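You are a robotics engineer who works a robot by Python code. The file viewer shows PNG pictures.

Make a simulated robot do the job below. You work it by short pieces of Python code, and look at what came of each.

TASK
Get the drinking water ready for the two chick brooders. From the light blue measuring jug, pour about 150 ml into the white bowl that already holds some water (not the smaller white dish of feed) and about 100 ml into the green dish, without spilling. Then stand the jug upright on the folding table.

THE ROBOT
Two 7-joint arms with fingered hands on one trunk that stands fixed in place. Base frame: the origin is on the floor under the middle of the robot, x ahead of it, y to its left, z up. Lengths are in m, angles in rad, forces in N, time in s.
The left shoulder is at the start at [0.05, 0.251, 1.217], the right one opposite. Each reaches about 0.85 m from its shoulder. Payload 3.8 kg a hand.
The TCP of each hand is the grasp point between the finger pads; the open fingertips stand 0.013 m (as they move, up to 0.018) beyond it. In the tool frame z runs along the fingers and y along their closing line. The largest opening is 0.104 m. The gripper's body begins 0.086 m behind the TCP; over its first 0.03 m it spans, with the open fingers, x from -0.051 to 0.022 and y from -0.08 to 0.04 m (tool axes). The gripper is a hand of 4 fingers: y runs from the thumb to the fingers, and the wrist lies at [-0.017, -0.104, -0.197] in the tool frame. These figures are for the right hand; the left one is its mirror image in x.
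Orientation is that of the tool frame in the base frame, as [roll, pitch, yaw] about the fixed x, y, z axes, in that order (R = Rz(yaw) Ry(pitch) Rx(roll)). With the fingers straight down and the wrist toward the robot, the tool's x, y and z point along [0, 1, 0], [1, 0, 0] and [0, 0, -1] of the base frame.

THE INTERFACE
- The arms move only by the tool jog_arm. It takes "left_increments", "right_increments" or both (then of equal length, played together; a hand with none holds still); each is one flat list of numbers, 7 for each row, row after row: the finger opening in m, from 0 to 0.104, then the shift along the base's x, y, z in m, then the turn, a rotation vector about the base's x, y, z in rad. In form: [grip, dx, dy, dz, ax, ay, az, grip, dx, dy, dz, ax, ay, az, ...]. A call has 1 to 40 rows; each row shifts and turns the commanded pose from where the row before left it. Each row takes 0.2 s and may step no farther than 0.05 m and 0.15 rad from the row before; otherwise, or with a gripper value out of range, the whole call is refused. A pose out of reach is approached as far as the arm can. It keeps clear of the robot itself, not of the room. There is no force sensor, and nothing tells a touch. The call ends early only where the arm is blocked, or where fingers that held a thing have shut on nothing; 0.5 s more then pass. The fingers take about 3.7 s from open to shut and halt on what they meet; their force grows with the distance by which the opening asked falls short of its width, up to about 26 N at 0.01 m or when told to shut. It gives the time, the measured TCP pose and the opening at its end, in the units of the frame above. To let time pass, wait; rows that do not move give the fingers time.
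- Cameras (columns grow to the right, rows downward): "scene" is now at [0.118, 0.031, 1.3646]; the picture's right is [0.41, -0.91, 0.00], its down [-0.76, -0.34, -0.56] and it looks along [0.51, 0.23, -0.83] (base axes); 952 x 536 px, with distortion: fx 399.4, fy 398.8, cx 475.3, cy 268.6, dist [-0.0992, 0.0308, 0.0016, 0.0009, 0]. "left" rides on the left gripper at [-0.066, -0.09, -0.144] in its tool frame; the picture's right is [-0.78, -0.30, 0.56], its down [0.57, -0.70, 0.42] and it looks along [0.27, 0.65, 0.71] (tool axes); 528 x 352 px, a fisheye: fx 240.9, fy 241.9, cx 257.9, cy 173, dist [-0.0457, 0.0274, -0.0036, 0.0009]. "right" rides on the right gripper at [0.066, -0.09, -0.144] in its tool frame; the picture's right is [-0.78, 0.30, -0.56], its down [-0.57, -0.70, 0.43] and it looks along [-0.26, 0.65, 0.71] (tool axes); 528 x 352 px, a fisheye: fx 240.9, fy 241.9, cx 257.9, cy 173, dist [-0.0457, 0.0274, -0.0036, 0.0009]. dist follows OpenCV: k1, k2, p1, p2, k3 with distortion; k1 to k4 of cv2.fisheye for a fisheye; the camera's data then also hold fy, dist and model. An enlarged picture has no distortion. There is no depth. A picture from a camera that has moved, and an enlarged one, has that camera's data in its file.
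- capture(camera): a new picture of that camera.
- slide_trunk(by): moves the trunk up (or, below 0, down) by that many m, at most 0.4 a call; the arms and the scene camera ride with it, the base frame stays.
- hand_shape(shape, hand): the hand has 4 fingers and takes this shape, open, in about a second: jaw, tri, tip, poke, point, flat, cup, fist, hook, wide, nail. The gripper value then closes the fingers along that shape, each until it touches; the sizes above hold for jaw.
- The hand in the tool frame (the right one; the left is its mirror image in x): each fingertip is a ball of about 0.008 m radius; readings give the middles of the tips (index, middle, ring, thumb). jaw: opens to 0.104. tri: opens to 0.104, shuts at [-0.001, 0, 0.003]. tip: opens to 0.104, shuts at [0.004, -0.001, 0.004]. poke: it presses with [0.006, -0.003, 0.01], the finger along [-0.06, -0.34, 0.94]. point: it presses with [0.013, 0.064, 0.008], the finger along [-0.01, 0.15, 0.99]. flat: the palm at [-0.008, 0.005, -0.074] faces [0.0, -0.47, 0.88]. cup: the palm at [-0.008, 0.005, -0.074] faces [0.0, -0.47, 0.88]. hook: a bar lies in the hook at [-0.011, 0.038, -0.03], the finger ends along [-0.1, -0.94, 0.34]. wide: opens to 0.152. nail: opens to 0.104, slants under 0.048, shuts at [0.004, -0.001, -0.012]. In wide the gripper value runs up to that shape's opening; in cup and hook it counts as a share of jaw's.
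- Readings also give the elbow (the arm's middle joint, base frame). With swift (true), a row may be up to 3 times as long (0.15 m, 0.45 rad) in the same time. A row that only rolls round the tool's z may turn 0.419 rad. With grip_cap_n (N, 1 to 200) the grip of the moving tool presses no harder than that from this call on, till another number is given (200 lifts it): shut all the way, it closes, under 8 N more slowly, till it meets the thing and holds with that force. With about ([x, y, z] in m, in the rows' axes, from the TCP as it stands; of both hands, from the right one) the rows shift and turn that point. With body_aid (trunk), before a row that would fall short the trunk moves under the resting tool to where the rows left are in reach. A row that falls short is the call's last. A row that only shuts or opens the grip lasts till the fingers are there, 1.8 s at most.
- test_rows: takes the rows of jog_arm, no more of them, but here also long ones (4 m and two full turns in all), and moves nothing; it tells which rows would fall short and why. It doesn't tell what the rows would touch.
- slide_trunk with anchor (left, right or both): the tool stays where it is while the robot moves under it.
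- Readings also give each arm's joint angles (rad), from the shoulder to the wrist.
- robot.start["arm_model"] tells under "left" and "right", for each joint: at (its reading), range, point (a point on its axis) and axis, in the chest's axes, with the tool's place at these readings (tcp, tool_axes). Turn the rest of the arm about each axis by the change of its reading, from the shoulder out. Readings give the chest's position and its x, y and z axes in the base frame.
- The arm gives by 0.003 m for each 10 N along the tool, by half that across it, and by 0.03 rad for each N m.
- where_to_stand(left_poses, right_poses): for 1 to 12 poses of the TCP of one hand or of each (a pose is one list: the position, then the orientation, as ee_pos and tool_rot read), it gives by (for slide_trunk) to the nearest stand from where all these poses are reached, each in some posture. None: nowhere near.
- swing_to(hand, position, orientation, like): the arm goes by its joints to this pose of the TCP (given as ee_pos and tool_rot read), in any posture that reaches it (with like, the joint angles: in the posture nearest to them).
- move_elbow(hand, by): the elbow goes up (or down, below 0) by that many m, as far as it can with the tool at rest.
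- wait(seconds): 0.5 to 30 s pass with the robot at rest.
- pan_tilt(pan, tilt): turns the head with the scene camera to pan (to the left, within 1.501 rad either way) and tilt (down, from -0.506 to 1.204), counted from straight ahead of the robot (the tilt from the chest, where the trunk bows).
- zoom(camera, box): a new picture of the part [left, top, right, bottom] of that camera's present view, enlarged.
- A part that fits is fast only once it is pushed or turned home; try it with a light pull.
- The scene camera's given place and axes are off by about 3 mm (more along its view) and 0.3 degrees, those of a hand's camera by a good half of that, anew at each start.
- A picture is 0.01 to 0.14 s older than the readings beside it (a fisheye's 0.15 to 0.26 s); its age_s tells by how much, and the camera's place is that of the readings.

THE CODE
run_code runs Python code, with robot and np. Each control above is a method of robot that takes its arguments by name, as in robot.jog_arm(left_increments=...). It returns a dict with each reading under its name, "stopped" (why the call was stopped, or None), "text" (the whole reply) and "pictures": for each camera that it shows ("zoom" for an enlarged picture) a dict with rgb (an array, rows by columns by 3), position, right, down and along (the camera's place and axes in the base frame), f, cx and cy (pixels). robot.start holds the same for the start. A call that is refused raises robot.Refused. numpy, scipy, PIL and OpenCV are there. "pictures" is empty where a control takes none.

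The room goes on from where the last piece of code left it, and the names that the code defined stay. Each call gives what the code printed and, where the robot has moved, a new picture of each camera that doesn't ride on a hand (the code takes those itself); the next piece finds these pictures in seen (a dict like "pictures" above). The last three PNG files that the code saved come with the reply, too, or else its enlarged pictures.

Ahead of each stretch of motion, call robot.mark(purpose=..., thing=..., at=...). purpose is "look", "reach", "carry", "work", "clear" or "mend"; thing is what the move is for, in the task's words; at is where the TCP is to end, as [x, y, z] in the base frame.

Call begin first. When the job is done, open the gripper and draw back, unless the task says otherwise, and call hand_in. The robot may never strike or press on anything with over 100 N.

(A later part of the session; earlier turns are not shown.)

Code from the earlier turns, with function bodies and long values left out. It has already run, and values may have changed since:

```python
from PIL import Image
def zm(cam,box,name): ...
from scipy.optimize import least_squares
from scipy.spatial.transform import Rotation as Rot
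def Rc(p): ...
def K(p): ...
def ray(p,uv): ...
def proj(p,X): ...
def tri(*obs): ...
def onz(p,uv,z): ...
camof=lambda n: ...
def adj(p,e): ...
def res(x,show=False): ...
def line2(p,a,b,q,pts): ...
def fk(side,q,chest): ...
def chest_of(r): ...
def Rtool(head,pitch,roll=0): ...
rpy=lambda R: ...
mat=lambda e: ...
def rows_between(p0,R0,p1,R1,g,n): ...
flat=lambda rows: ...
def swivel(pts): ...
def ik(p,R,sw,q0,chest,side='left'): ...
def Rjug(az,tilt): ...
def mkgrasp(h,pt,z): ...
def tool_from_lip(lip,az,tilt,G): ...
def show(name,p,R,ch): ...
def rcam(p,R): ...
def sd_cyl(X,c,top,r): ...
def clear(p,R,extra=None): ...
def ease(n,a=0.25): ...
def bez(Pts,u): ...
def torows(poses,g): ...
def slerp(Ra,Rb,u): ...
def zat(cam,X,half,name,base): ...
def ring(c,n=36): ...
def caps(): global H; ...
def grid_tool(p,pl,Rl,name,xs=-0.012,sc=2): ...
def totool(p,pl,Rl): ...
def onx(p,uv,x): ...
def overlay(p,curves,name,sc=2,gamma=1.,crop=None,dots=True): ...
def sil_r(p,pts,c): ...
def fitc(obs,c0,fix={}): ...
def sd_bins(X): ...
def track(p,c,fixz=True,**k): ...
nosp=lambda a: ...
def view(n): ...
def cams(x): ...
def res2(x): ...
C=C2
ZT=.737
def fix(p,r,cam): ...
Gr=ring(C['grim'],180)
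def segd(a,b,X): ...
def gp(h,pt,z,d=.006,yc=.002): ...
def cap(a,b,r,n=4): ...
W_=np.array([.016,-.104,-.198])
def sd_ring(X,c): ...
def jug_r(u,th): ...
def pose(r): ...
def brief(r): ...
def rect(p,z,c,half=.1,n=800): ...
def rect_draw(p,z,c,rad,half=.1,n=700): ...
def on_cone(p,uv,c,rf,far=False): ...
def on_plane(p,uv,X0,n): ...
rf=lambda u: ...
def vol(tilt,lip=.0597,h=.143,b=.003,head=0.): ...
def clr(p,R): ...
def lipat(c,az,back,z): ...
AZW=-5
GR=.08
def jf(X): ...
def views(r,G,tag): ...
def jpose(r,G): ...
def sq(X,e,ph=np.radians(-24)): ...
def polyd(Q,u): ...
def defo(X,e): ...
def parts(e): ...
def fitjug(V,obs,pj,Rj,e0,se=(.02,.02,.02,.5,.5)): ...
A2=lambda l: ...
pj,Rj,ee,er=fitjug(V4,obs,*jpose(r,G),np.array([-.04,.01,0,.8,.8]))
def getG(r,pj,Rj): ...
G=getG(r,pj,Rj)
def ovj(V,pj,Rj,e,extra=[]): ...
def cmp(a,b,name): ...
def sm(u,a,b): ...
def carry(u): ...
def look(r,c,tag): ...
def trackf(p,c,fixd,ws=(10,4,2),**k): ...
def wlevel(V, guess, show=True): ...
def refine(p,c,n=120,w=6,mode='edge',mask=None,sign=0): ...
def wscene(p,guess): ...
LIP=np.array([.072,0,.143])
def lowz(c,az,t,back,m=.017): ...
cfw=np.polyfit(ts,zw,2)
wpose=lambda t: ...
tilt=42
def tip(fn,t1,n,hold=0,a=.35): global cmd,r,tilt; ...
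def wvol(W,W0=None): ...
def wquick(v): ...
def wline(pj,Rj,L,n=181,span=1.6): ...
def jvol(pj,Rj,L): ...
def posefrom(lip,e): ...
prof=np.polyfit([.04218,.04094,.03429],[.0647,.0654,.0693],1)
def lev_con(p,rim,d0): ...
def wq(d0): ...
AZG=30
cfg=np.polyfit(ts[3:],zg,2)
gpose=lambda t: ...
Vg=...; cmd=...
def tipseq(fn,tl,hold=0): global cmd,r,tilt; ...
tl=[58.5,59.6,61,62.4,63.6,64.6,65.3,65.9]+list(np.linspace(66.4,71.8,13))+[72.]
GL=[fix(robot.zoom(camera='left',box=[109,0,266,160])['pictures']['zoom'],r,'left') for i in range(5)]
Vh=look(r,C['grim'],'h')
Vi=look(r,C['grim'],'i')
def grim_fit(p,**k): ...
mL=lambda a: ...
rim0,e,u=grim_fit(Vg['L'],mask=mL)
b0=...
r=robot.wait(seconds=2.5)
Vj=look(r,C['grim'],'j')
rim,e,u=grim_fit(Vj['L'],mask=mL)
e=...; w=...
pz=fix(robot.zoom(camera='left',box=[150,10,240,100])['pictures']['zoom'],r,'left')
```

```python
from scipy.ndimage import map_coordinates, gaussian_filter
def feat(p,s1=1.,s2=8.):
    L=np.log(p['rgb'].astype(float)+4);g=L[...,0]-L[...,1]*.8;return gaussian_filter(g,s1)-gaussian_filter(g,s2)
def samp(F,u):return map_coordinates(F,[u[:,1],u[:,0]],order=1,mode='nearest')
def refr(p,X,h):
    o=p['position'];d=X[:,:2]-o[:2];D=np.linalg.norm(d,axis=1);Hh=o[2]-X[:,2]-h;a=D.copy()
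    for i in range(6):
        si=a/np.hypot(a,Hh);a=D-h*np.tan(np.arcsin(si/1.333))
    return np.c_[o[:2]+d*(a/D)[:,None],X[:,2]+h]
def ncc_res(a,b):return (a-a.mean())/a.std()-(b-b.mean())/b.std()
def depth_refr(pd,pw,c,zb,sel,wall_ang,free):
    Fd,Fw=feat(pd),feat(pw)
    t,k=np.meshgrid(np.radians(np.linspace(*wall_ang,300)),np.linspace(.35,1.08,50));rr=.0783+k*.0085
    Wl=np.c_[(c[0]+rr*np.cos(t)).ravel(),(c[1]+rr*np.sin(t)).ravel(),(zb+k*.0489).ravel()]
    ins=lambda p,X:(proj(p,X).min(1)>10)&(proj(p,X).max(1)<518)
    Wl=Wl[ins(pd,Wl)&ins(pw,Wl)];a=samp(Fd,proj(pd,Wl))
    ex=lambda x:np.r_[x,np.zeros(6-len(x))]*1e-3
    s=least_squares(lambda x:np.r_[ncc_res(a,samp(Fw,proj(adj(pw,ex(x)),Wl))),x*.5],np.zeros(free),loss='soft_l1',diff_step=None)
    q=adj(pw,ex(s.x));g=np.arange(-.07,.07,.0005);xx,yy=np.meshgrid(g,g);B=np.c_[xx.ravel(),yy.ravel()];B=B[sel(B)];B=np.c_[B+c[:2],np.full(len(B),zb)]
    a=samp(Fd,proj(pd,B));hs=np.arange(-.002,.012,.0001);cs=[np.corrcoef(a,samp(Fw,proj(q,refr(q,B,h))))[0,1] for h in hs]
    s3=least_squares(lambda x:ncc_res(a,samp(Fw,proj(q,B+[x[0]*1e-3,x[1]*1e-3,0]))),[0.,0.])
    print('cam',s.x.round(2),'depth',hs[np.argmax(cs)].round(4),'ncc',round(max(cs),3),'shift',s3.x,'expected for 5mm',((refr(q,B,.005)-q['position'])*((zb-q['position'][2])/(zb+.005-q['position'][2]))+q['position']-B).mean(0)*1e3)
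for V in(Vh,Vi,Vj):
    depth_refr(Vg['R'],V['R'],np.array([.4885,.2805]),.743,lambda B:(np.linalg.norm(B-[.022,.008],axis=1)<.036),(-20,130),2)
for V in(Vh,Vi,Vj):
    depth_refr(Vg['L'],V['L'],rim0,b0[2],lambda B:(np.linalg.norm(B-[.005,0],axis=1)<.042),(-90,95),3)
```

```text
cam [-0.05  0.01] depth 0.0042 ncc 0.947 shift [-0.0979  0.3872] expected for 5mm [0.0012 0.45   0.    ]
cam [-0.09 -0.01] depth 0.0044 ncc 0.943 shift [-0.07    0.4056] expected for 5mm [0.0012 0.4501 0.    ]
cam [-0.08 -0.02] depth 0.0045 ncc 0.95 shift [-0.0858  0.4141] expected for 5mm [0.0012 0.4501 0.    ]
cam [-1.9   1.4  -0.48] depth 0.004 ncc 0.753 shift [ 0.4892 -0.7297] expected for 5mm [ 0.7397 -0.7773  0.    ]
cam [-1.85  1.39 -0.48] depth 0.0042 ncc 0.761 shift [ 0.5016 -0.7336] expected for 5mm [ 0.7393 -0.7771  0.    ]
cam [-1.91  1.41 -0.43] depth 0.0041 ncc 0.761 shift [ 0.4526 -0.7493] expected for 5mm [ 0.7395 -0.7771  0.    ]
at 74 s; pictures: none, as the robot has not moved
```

```python
robot.mark(purpose='work',thing='pour about 100 ml into the green dish',at=[float(v) for v in gpose(72.7)[0]])
tip(gpose,72.7,11,hold=8,a=.5)
tip(gpose,62,6,a=.3)
Vk=look(r,C['grim'],'k');Vk=look(r,C['grim'],'k')
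rim,e,u=grim_fit(Vk['L'],mask=mL);print('rim',rim,e)
w,e,u=trackf(Vk['L'],[*rim[:2],rim[2]-.044,.08],{0:rim[0],1:rim[1]},mode='rg',sign=-1,mask=lambda a:a<60 or a>255,ws=(8,3,2));print('water',w,e,rim[2]-w[2])
depth_refr(Vg['R'],Vk['R'],np.array([.4885,.2805]),.743,lambda B:(np.linalg.norm(B-[.022,.008],axis=1)<.036),(-20,130),2)
depth_refr(Vg['L'],Vk['L'],rim0,b0[2],lambda B:(np.linalg.norm(B-[.005,0],axis=1)<.042),(-90,95),3)
overlay(Vk['L'],[ring(rim,90),ring(w,90)],'o2.png',gamma=.45);overlay(Vk['R'],[],'R.png',gamma=.6);print(r['left_fingertips'])
zm('left',[200,70,430,345],'Lg9');cmp('Lg8','Lg9','Lg9.png')
```

```text
11 rows; max step 0.0011 0.0266
77.4 None lip [0.4676 0.2654 0.8482] [29.6439 72.5781 -0.2945] 0.0985 [0.0375, 0.5317, 0.9567]
6 rows; max step 0.0018 0.0391
79.3 None lip [0.4678 0.2673 0.8586] [29.3497 62.2879 -0.3901] 0.0984 [0.0304, 0.5304, 0.9563]
Lk [112, 0, 270, 156] 521.2
Rk [99, 185, 167, 259] 1192.6
RJk [86, 221, 150, 261] 1159.4
Lk [112, 0, 270, 156] 521.2
Rk [99, 185, 167, 259] 1192.6
RJk [86, 221, 150, 261] 1159.4
rim [0.4894 0.279  0.7963 0.0901] 0.14642326243147208
water [0.4894 0.279  0.7536 0.0793] 0.13216203498379875 0.042662076902488466
cam [-0.06  0.03] depth 0.0056 ncc 0.946 shift [-0.166   0.5195] expected for 5mm [0.0012 0.45   0.    ]
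cam [-1.46  0.2  -0.63] depth 0.0045 ncc 0.753 shift [ 0.6328 -0.7613] expected for 5mm [ 0.747  -0.7925  0.    ]
[[-0.0124, 0.0575, 0.0028], [0.0109, 0.0539, 0.0039], [0.0338, 0.0521, 0.0009], [0.0046, -0.0609, 0.0008]]
Lg9 {'position': array([0.3901, 0.3918, 0.9717]), 'right': array([ 0.458 , -0.4263,  0.78  ]), 'down': array([-0.8781, -0.3532,  0.3227]), 'along': array([ 0.1379, -0.8327, -0.5361]), 'f': 301.1, 'cx': 132.7, 'cy': 174.7, 'age_s': 0.206} (528, 528, 3)
at 80 s; pictures: scene, o2.png, R.png, Lg9.png
```

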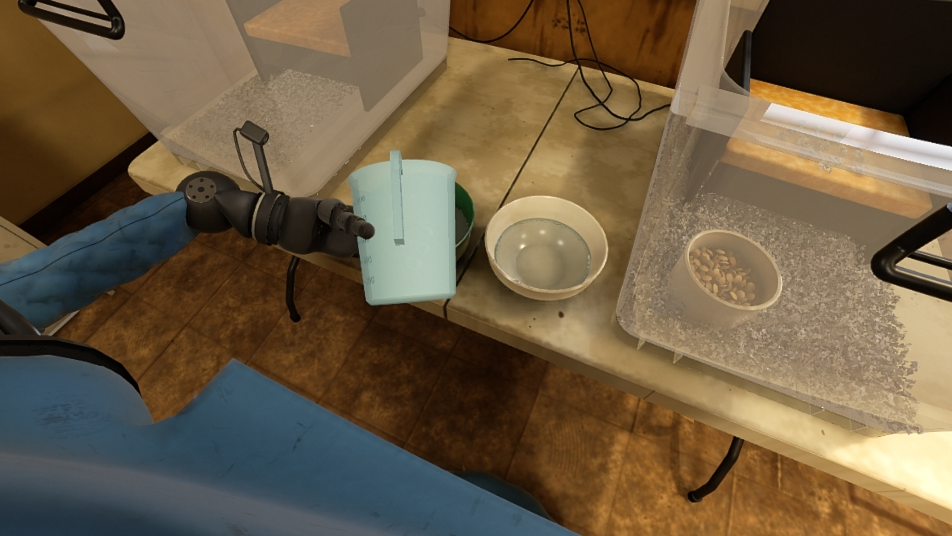

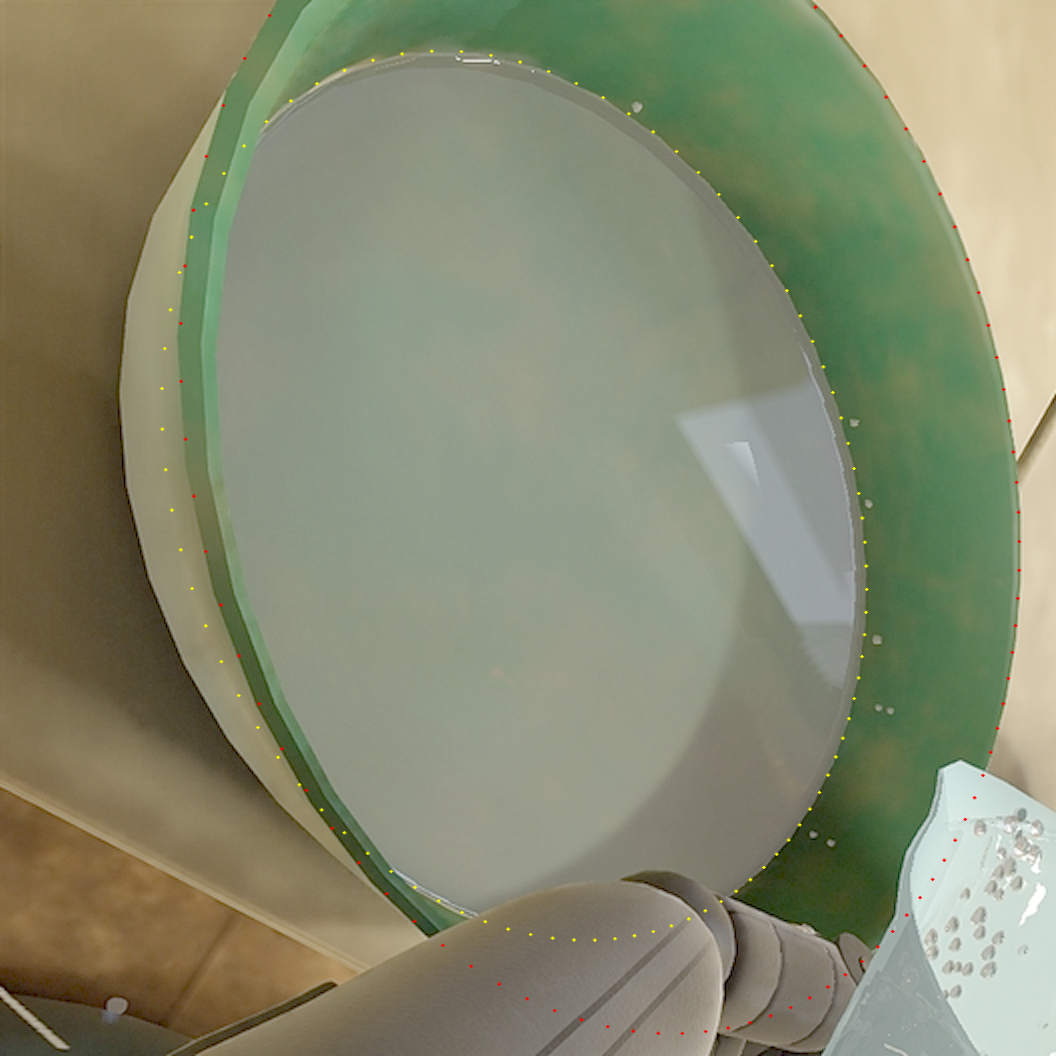

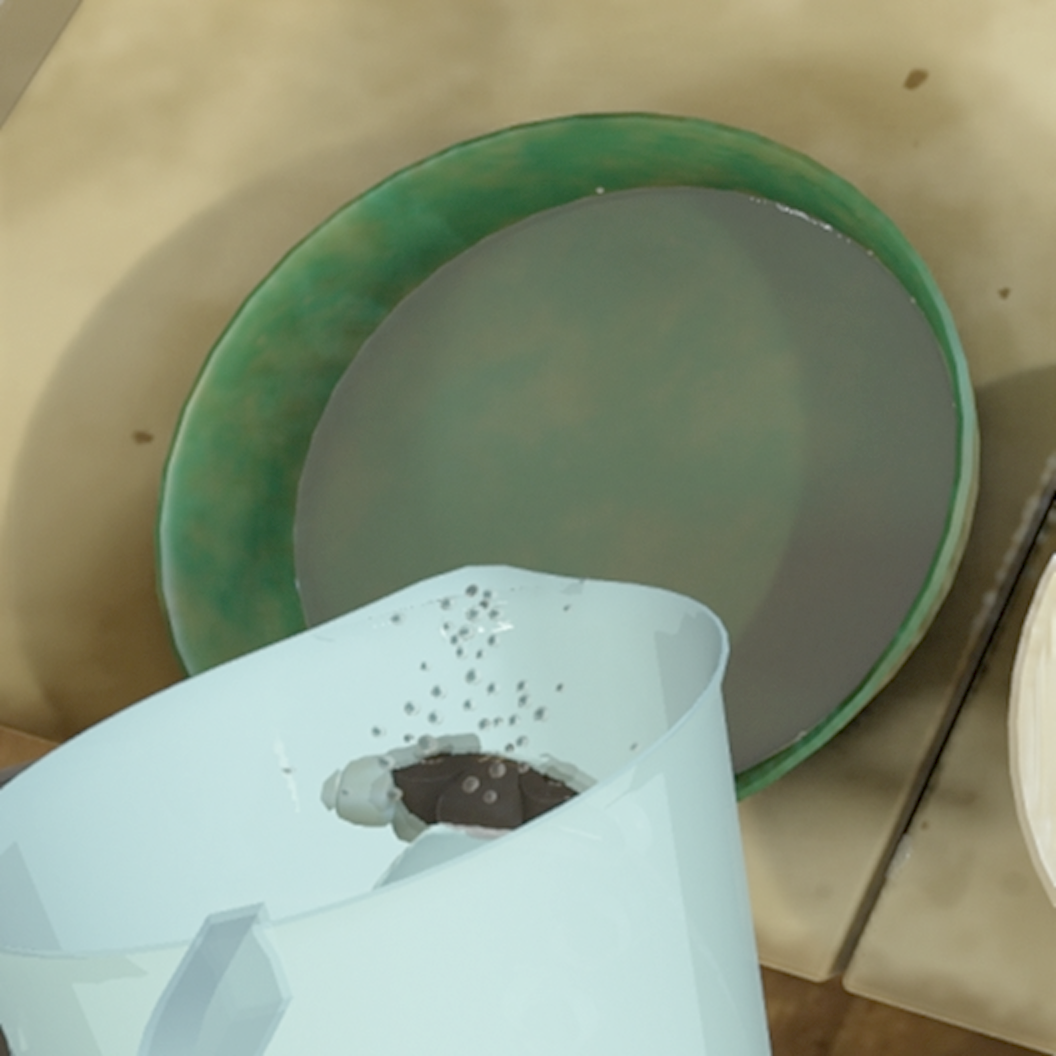

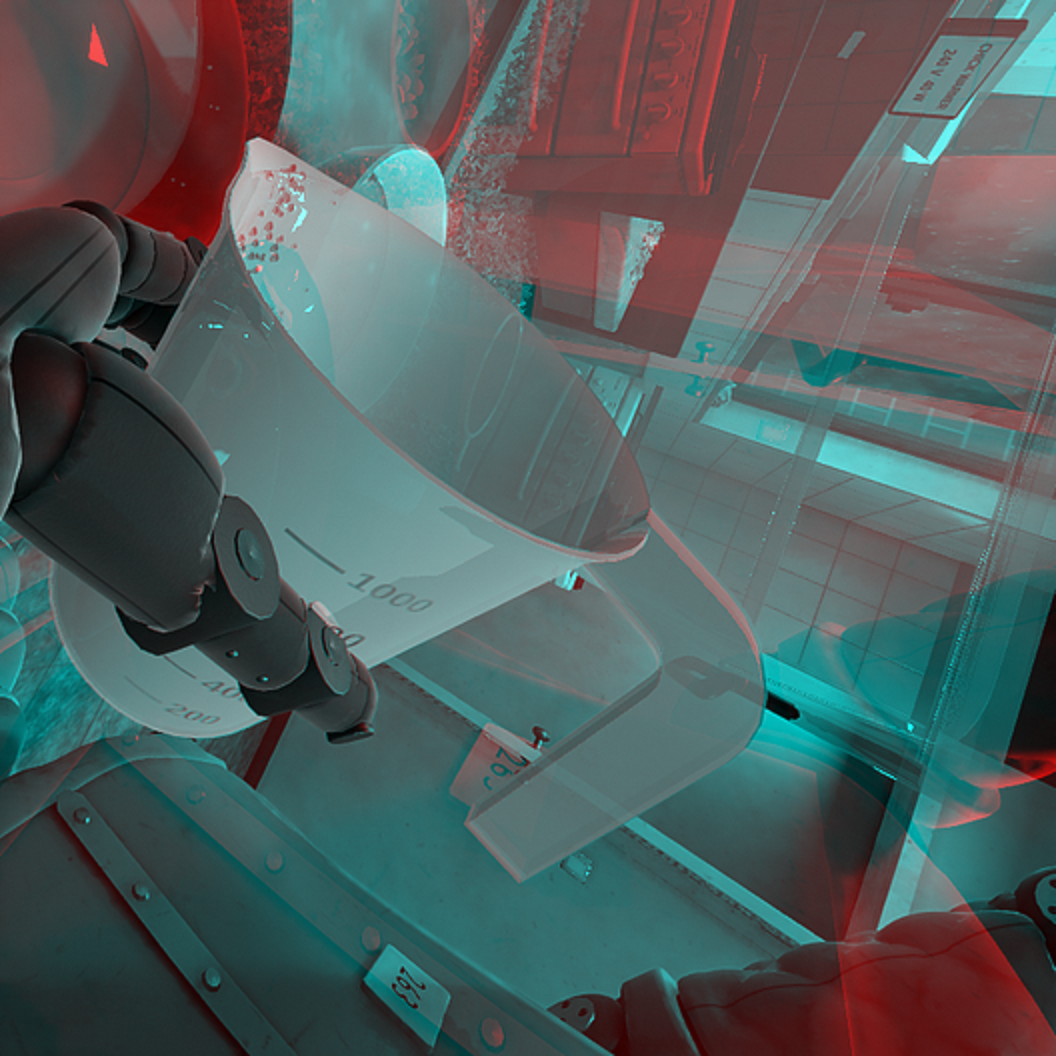

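```python
l0=lipat(C['grim'],AZG,.026,np.polyval(cfg,62));l1=lipat(C['wrim'],AZW,.024,np.polyval(cfw,65))
PL=[tool_from_lip(bez([l0,l0+[0,-.03,.042],l1+[-.003,.04,.02],l1],u),AZG+(AZW-AZG)*u,62+3*u**3,G) for u in ease(16,.45)]
PL+=[wpose(65+(73.85-65)*u) for u in ease(10,.5)[1:]]
K_=np.array([clr(*p) for p in PL]);print(K_.min(0))
rows=torows(PL,GR)+[[GR,0,0,0,0,0,0]]*8;tr=robot.test_rows(left_increments=flat(rows));print(tr['text'])
if K_.min()>.012 and 'every row' in tr['text']:
    robot.mark(purpose='work',thing='pour about 150 ml into the white bowl (last 18 ml)',at=[float(v) for v in PL[-1][0]])
    r=robot.jog_arm(left_increments=flat(rows));cmd=PL[-1];tilt=73.85
    pj,Rj=jpose(r,G);print(r['time'],r['stopped'],pj+Rj@LIP,Rot.from_matrix(Rj).as_euler('ZYX',degrees=True))
    tip(wpose,60,7,a=.3)
    Vl=look(r,C['wrim'],'l')
    print('R',trackf(Vl['R'],[.4988,.0798,.789,.0706],{2:.789},mode='red',sign=1,mask=lambda a:a<105 or a>215,ws=(5,2))[:2])
    rim,e2,u2=trackf(Vl['L'],[.498,.0799,.825,.083],{3:.083},mode='rb',sign=1,mask=lambda a:a<75 or a>270,ws=(4,3,2));d,v=lev_con(Vl['L'],rim,.0325);print(rim,e2,d,v)
    Sx=robot.capture(camera='scene')['pictures']['scene'];Pg2=fix(zat('scene',ring(C['grim']),6,'g2',Sx),r,'scene')
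    Rg2=fix(robot.zoom(camera='right',box=[99,185,167,259])['pictures']['zoom'],r,'right')
    overlay(Vl['L'],[ring(rim,90),ring([*rim[:2],rim[2]-d,np.polyval(prof,d)],90)],'L.png');overlay(Vl['R'],[],'R.png');overlay(Rg2,[],'Rg2.png',gamma=.6)
```

```text
[0.0428 0.0436 0.0171 0.016  0.0674]
26 rows; max step 0.016 0.0568
every row is in reach
left fingertips at the last pose, as now bent (base frame): [[0.415, 0.064, 0.878], [0.395, 0.074, 0.872], [0.377, 0.086, 0.863], [0.379, 0.124, 0.974]]
86.7 None [0.4761 0.0808 0.8757] [-5.3548 74.0681 -0.4861]
7 rows; max step 0.0019 0.0437
88.6 None lip [0.4761 0.0818 0.8921] [-5.1126 60.3227 -0.2353] 0.0984 [0.2007, 0.4696, 0.9003]
Ll [119, 0, 264, 154] 537.0
Rl [162, 209, 236, 282] 1417.4
RJl [147, 245, 220, 302] 1305.0
R (array([0.4987, 0.0799, 0.789 , 0.0709]), np.float64(0.006337921386906364))
[0.4985 0.0797 0.8256 0.083 ] 0.07834297272919094 0.03177071106238714 175.56366554717275
g2 [350, 170, 481, 272] 2061.3
at 89 s; pictures: scene, L.png, R.png, Rg2.png
```

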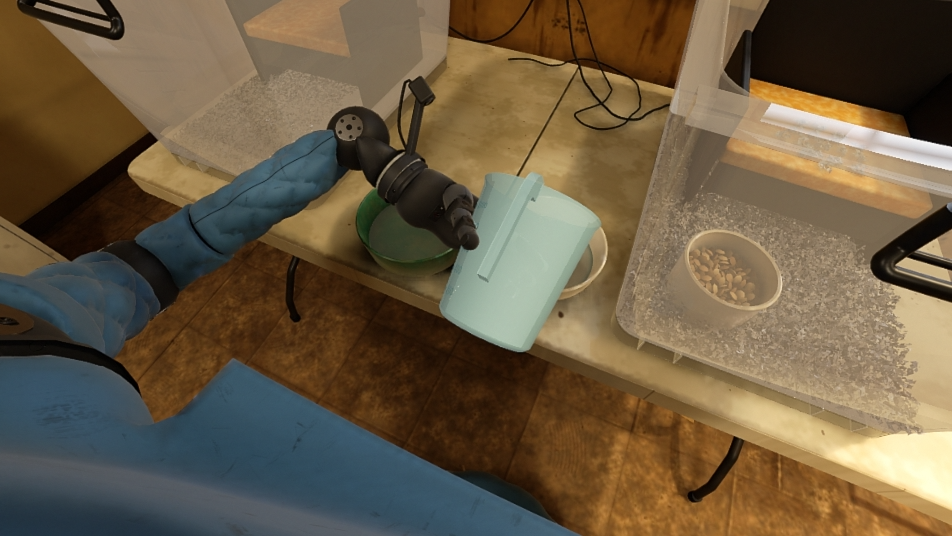

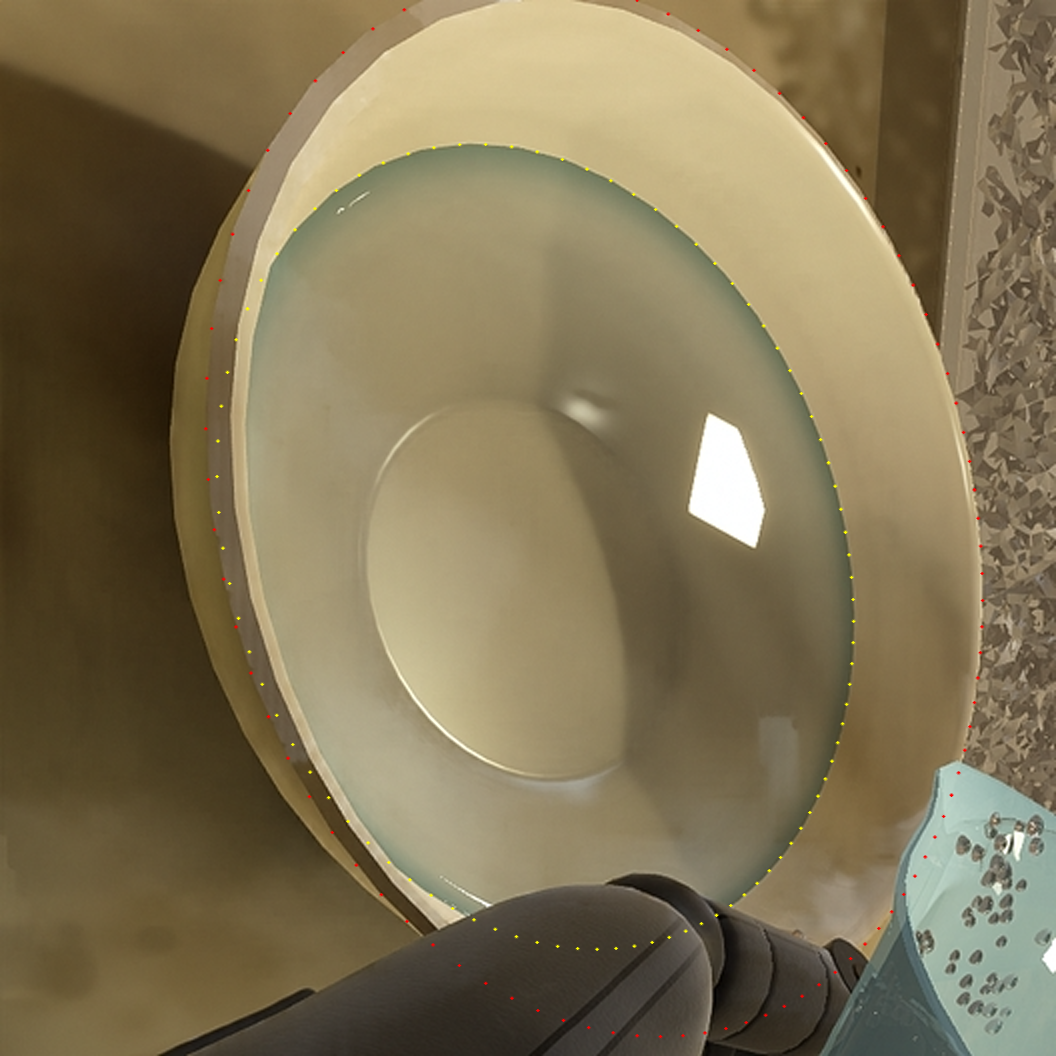

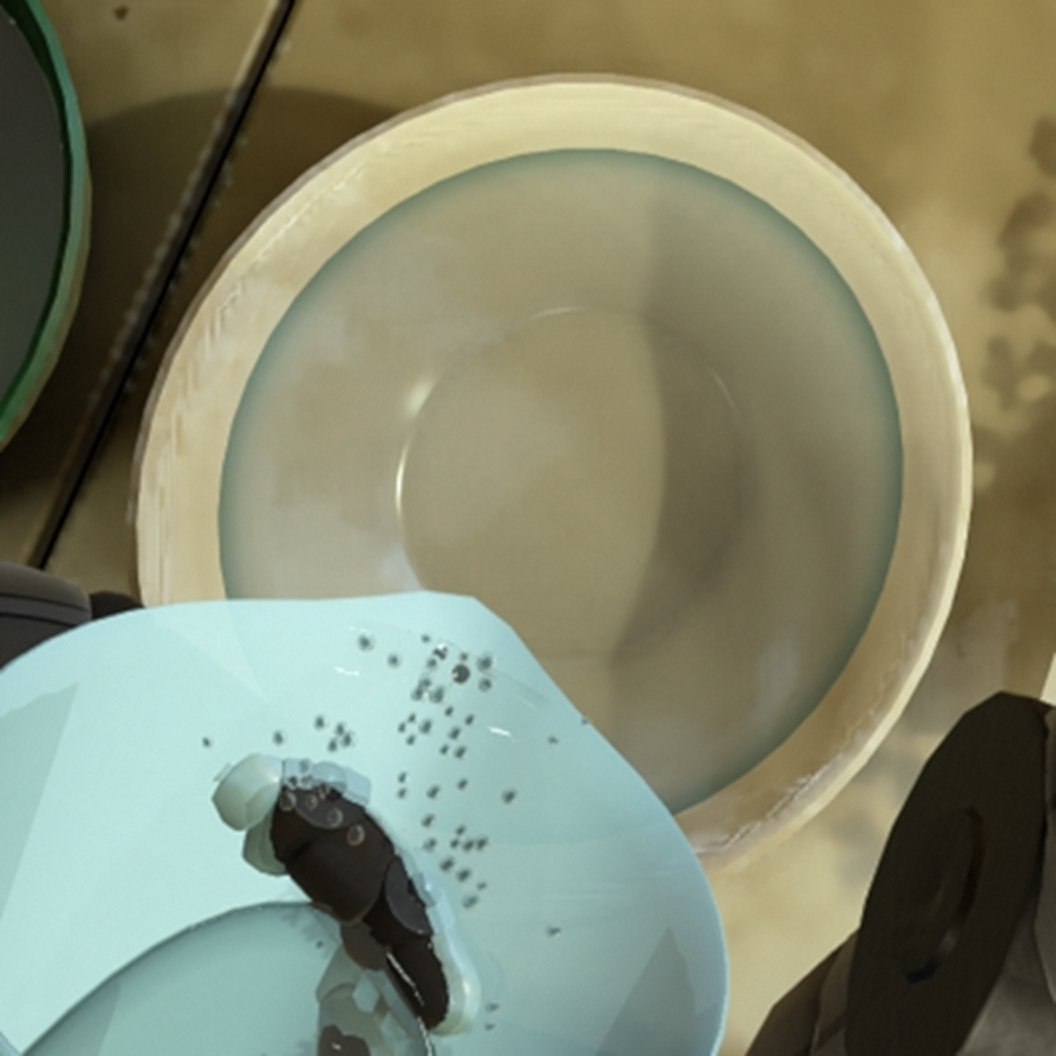

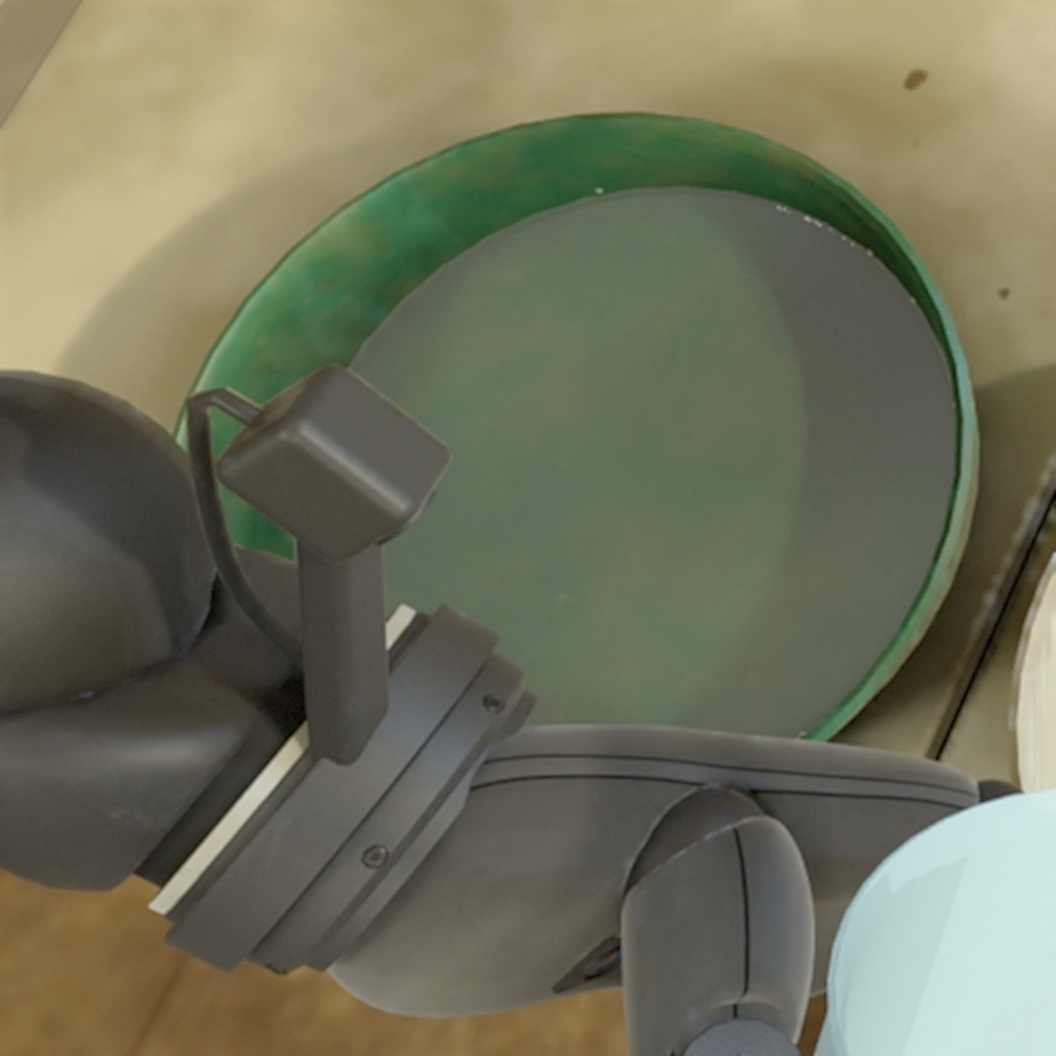

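```python
AZS=72;PS=np.array([.712,.212,ZT])
def setpose(h,G):
    Rj=Rjug(AZS,0);return PS+[0,0,h]+Rj@G[0],Rj@G[1]
pS,RS=setpose(.016,G);pc,Rc_=cmd
def back(u):
    p=bez([pc,pc+[.02,.0,.07],[.58,.17,.975],pS+[0,0,.11],pS],u)
    t=60*(1-min(1,u/.6))**1.5
    return p,Rjug(AZW+(AZS-AZW)*sm(u,.1,.95),t)@G[1]
PL=[back(u) for u in ease(28,.3)]
q=np.array(r['left_joint angles']);ch=chest_of(r)
for p,R in PL[::2]+[setpose(0,G)]:
    q,e=ik(p,R,np.radians(50),q,ch);a=fk('left',q,ch)[2];print(p,clr(p,R).round(3),q.round(2),(p+R@W_).round(2),'fore-green',round(segd(a[4],a[5],Gr),3))
print(np.array([clr(*p) for p in PL]).min(0))
rows=torows(PL,GR);tr=robot.test_rows(left_increments=flat(rows));print(tr['text'])
```

```text
[0.3863 0.0968 0.9148] [0.044 0.11  0.019 0.065 0.097] [ 0.53  0.72 -0.44  1.94  1.96 -1.36  1.32] [0.45 0.31 0.95] fore-green 0.143
[0.3879 0.0969 0.9194] [0.043 0.109 0.021 0.069 0.102] [ 0.54  0.72 -0.43  1.95  1.95 -1.35  1.3 ] [0.45 0.31 0.96] fore-green 0.148
[0.3952 0.0985 0.9311] [0.044 0.105 0.034 0.082 0.109] [ 0.57  0.74 -0.43  1.97  1.94 -1.32  1.23] [0.45 0.31 0.98] fore-green 0.16
[0.4129 0.1042 0.9449] [0.048 0.097 0.041 0.098 0.119] [ 0.61  0.75 -0.42  1.96  1.92 -1.29  1.11] [0.46 0.32 1.  ] fore-green 0.173
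[0.4426 0.1149 0.9559] [0.06  0.082 0.047 0.099 0.129] [ 0.63  0.77 -0.39  1.95  1.88 -1.21  0.99] [0.46 0.33 1.01] fore-green 0.186
[0.4801 0.1294 0.9614] [0.076 0.068 0.056 0.091 0.136] [ 0.62  0.79 -0.34  1.95  1.78 -1.08  0.93] [0.46 0.34 1.02] fore-green 0.195
[0.5215 0.1457 0.9613] [0.092 0.062 0.056 0.089 0.139] [ 0.59  0.8  -0.31  1.97  1.6  -0.93  0.94] [0.45 0.35 1.02] fore-green 0.198
[0.5639 0.1626 0.9559] [0.107 0.068 0.058 0.086 0.138] [ 0.57  0.79 -0.32  1.98  1.31 -0.79  1.09] [0.45 0.35 1.01] fore-green 0.193
[0.6046 0.1789 0.9453] [0.102 0.084 0.047 0.078 0.13 ] [ 0.58  0.77 -0.37  1.98  0.93 -0.71  1.36] [0.45 0.33 1.  ] fore-green 0.181
[0.6411 0.1936 0.9296] [0.102 0.105 0.055 0.072 0.115] [ 0.62  0.73 -0.45  1.94  0.56 -0.7   1.69] [0.46 0.31 0.99] fore-green 0.163
[0.6713 0.2057 0.9085] [0.107 0.127 0.071 0.074 0.094] [ 0.65  0.69 -0.54  1.86  0.26 -0.73  1.95] [0.47 0.29 0.97] fore-green 0.142
[0.6924 0.2141 0.8827] [0.113 0.143 0.08  0.081 0.068] [ 0.68  0.64 -0.6   1.77  0.06 -0.74  2.12] [0.48 0.28 0.94] fore-green 0.12
[0.7029 0.2182 0.8568] [0.118 0.149 0.088 0.06  0.042] [ 0.68  0.61 -0.63  1.69 -0.04 -0.7   2.21] [0.49 0.27 0.91] fore-green 0.101
[0.7058 0.2194 0.8373] [0.121 0.15  0.088 0.042 0.022] [ 0.66  0.6  -0.64  1.64 -0.09 -0.65  2.24] [0.5  0.27 0.89] fore-green 0.087
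[0.706  0.2195 0.83  ] [0.121 0.151 0.085 0.034 0.015] [ 0.66  0.59 -0.65  1.62 -0.11 -0.63  2.26] [0.5  0.27 0.89] fore-green 0.081
[0.706  0.2195 0.814 ] [ 0.123  0.152  0.08   0.018 -0.001] [ 0.64  0.58 -0.66  1.58 -0.15 -0.6   2.29] [0.5  0.27 0.87] fore-green 0.07
[0.0432 0.0618 0.0186 0.0344 0.015 ]
28 rows; max step 0.023 0.1208
every row is in reach
left fingertips at the last pose, as now bent (base frame): [[0.751, 0.257, 0.842], [0.743, 0.259, 0.82], [0.734, 0.265, 0.8], [0.664, 0.176, 0.829]]
at 89 s; pictures: scene
```

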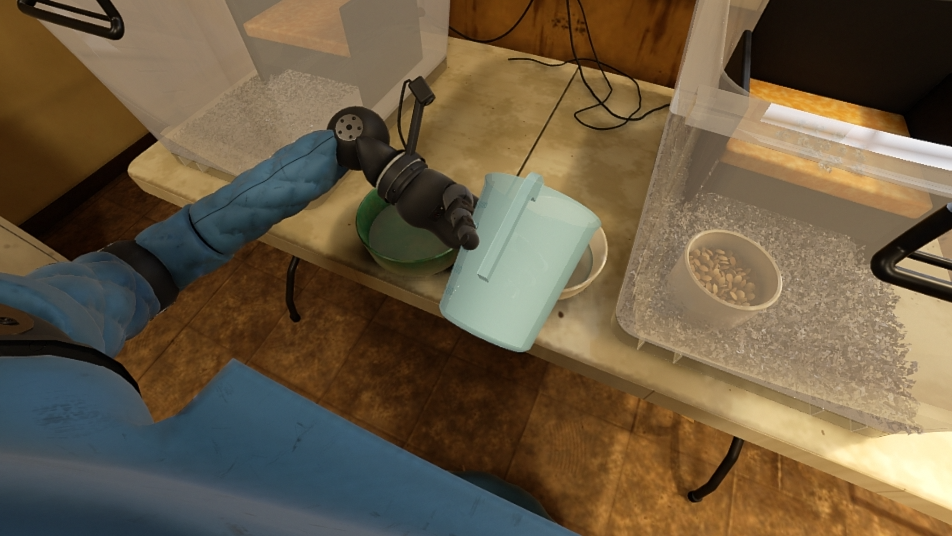

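```python
robot.mark(purpose='carry',thing='light blue measuring jug upright on the folding table',at=[float(v) for v in setpose(0,G)[0]])
r=robot.jog_arm(left_increments=flat(rows));cmd=PL[-1];brief(r)
V5=views(r,G,'5');pj,Rj=jpose(r,G);print(pj,Rot.from_matrix(Rj).as_euler('ZYX',degrees=True))
ovj(V5,pj,Rj,ee)
```

```text
time: 95.7
left_ee_pos: [0.7068, 0.2196, 0.8329]
left_tool_rot: [-3.103, 1.2, 2.424]
left_width: 0.0982
left_shape: wide
left_fingertips: [[-0.0124, 0.0575, 0.0028], [0.0112, 0.0527, 0.0036], [0.0344, 0.051, 0.0006], [0.0046, -0.0609, 0.0008]]
left_joint angles: [0.497, 0.291, -0.229, 1.651, 0.084, -0.656, 1.632]
left_elbow: [0.2083, 0.3361, 0.8207]
left joints allow a turn about the tool's z of: [5.76, -2.967]
chest position: [0.0672, 0.0008, 1.1081] 
right [0.5391, 0.0269, 1.2659]
Rj5 [145, 112, 224, 192] 1376.5
Sj5 [462, 57, 589, 187] 1556.2
[0.7123 0.2122 0.7559] [71.8113  0.0781  0.3288]
at 96 s; pictures: scene, right.png, scene.png, left.png
```

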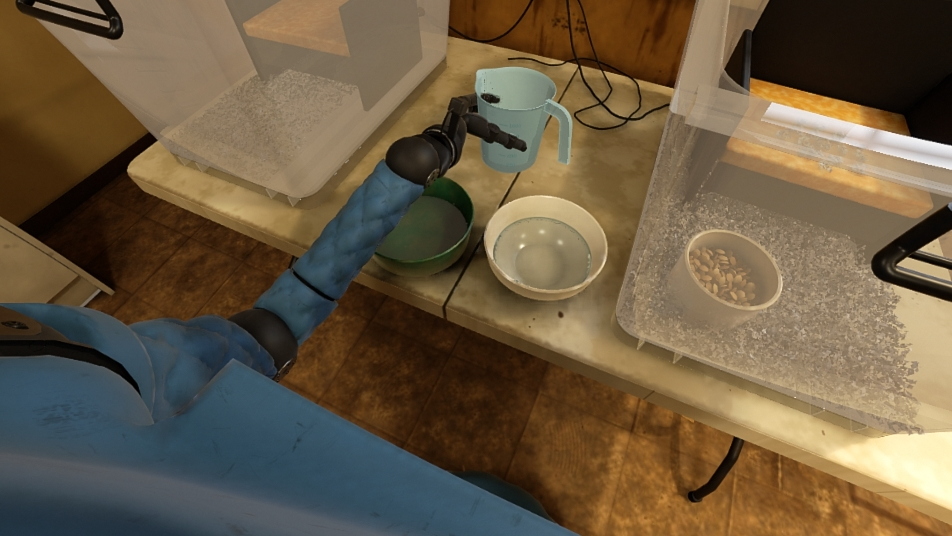

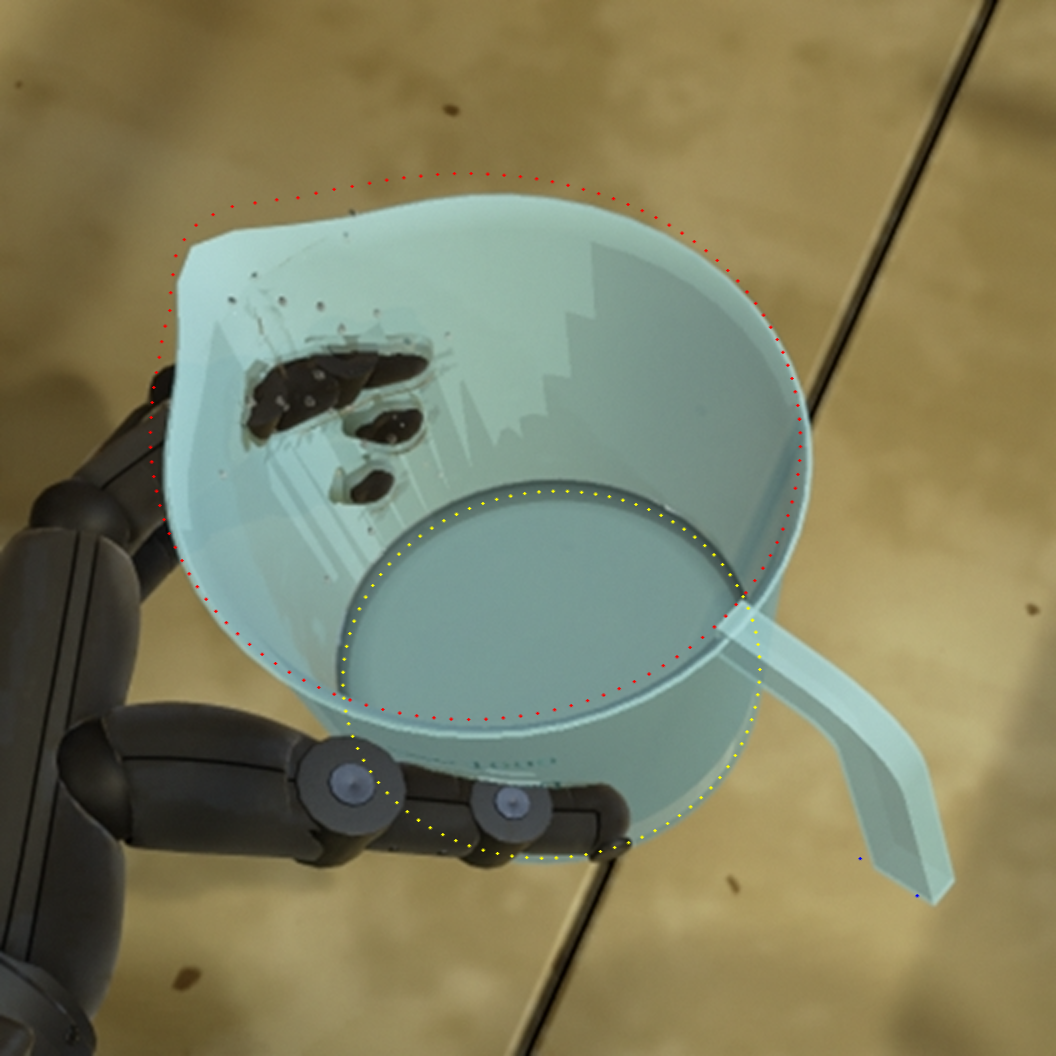

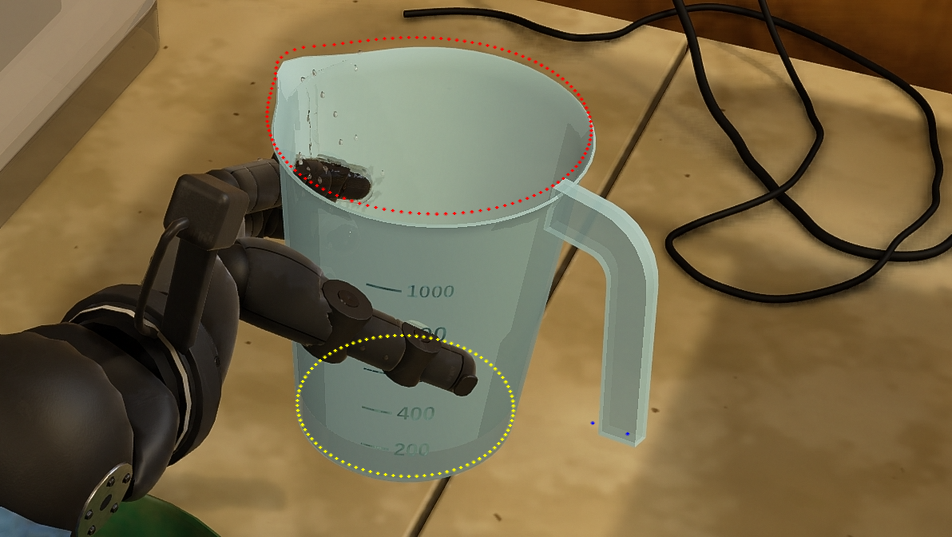

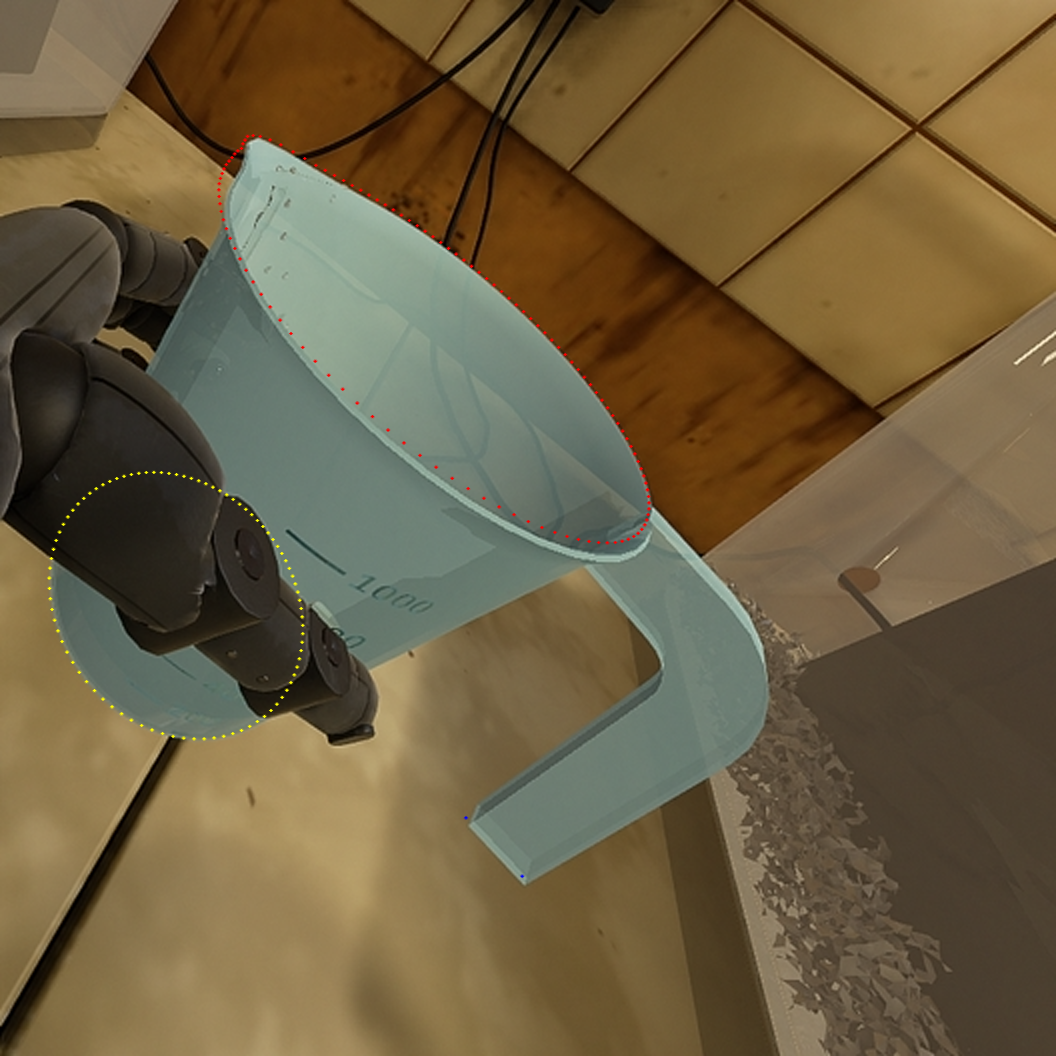

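```python
obs=[('right','rim',A2([(190,247),(240,229),(380,209),(500,194),(640,221),(760,305),(812,450),(775,585),(650,692),(480,739),(330,712),(210,612),(164,480),(177,290)])),('right','lm',A2([(933,906),(875,867)])),
('scene','rim',[(279,66),(340,54),(420,47),(520,62),(596,140),(575,183),(510,217),(430,227),(340,210),(273,140)]),('scene','lm',np.array([(636,447),(600,434)])),('scene','base',[(300,425),(330,463),(400,483),(470,469),(510,430)]),
('left','rim',A2([(256,139),(225,210),(248,292),(320,392),(430,487),(540,548),(610,562),(652,515),(600,398),(500,291),(380,206)])),('left','lm',A2([(524,884),(468,823)])),('left','base',A2([(53,600),(72,665),(120,717),(190,737),(250,725)]))]
pj2,Rj2,ee2,er=fitjug(V5,obs,pj,Rj,ee)
print(pj2,Rot.from_matrix(Rj2).as_euler('ZYX',degrees=True),ee2,er)
G5=getG(r,pj2,Rj2);pS,RS=setpose(0,G5)
q=np.array(r['left_joint angles']);ch=chest_of(r);a=fk('left',q,ch);sw=swivel(a[2]);print(np.degrees(sw),a[0]-pose(r)[0],segd(a[2][4],a[2][5],Gr))
q,e=ik(pS,RS,sw,q,ch);a=fk('left',q,ch)[2];print(pS,clr(pS,RS),segd(a[4],a[5],Gr),a[3],a[4])
Sx=robot.capture(camera='scene')['pictures']['scene'];Pw3=fix(zat('scene',ring(C['wrim']),6,'w3',Sx),r,'scene')
c,e,u=trackf(Pw3,[.4997,.0793,.789,.0695],{3:.0695},mode='red',sign=1,mask=lambda a:a<110 or a>255,ws=(7,3,2));c=fitc([(Pw3,u)],c,{0:.4997,1:.0793})[0];print(c,wvol(c[2:],(.7781,.0634)))
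overlay(Pw3,[ring(c,90)],'S.png',sc=1)
```

```text
[0.7123 0.2116 0.7546] [73.0081 -1.3261 -0.3808] [-0.0526  0.0298 -0.0267  0.6536  0.5828] 0.5711664609286848
22.39638989219783 [-0.0029 -0.0012  0.0032] 0.06319431365935944
[0.7077 0.2217 0.8152] [ 0.1265  0.1441  0.0871  0.0214 -0.0011] 0.05186545145687622 [0.2111 0.3352 0.8213] [0.3102 0.3234 0.8199]
w3 [478, 192, 613, 303] 1901.3
[0.4997 0.0793 0.7891 0.0695] 154.27617768059375
at 96 s; pictures: w3.png, S.png
```

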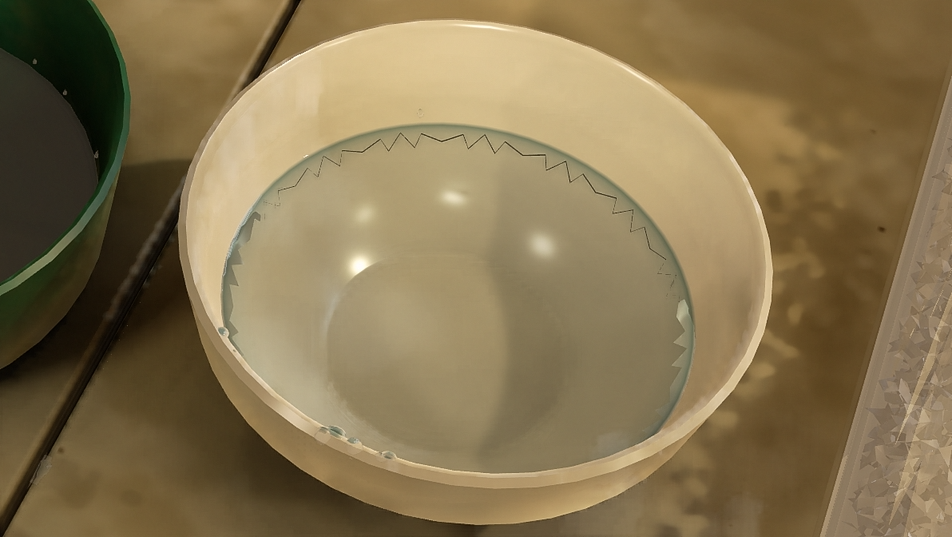

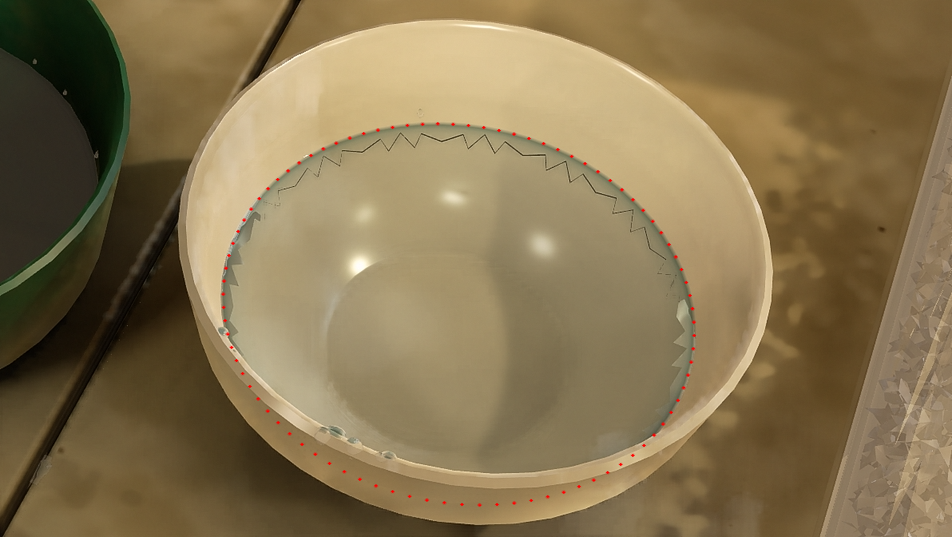

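```python
AZS=73;pS,RS=setpose(-.0012,G5);pc,Rc_=pose(r)
PL=[(pc+(pS-pc)*u,slerp(Rc_,RS,min(1,1.3*u))) for u in ease(6,.5)]
robot.mark(purpose='carry',thing='light blue measuring jug upright on the folding table',at=[float(v) for v in pS])
r=robot.jog_arm(left_increments=flat(torows(PL,GR)));brief(r)
pE=np.array([.585,.275,.96])
if r['stopped'] is None:
    robot.mark(purpose='clear',thing='light blue measuring jug',at=[float(v) for v in pE])
    r=robot.jog_arm(left_increments=[.152,0,0,0,0,0,0]);brief(r)
V6=views(r,G5,'6');ovj(V6,PS,Rjug(73,0),np.zeros(5))
```

```text
6 rows; max step 0.0047 0.0078
time: 97.2
left_ee_pos: [0.7055, 0.222, 0.8174]
left_tool_rot: [-3.056, 1.209, 2.467]
left_width: 0.0982
left_shape: wide
left_fingertips: [[-0.0124, 0.0575, 0.0028], [0.0112, 0.0527, 0.0036], [0.0344, 0.051, 0.0006], [0.0046, -0.0609, 0.0008]]
left_joint angles: [0.485, 0.286, -0.223, 1.611, 0.096, -0.607, 1.63]
left_elbow: [0.2076, 0.3365, 0.8186]
left joints allow a turn about the tool's z of: [2.094, -2.967]
chest position: [0.066, 0.0009, 1.1078] 
right [0.539, 0.0271, 1.2669]
time: 98.8
left_ee_pos: [0.7068, 0.2224, 0.8153]
left_tool_rot: [-3.032, 1.207, 2.49]
left_width: 0.1514
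left_shape: wide
left_fingertips: [[-0.0146, 0.0833, -0.0142], [0.0102, 0.0843, -0.0123], [0.0365, 0.083, -0.0168], [0.0, -0.0839, -0.0143]]
left_joint angles: [0.485, 0.284, -0.225, 1.604, 0.098, -0.607, 1.632]
left_elbow: [0.2076, 0.3365, 0.8186]
left joints allow a turn about the tool's z of: [2.094, -2.967]
chest position: [0.0664, 0.001, 1.1076] 
right [0.5392, 0.0273, 1.2668]
Rj6 [146, 116, 224, 193] 1402.8
Sj6 [461, 67, 586, 195] 1589.8
at 99 s; pictures: scene, right.png, scene.png, left.png
```

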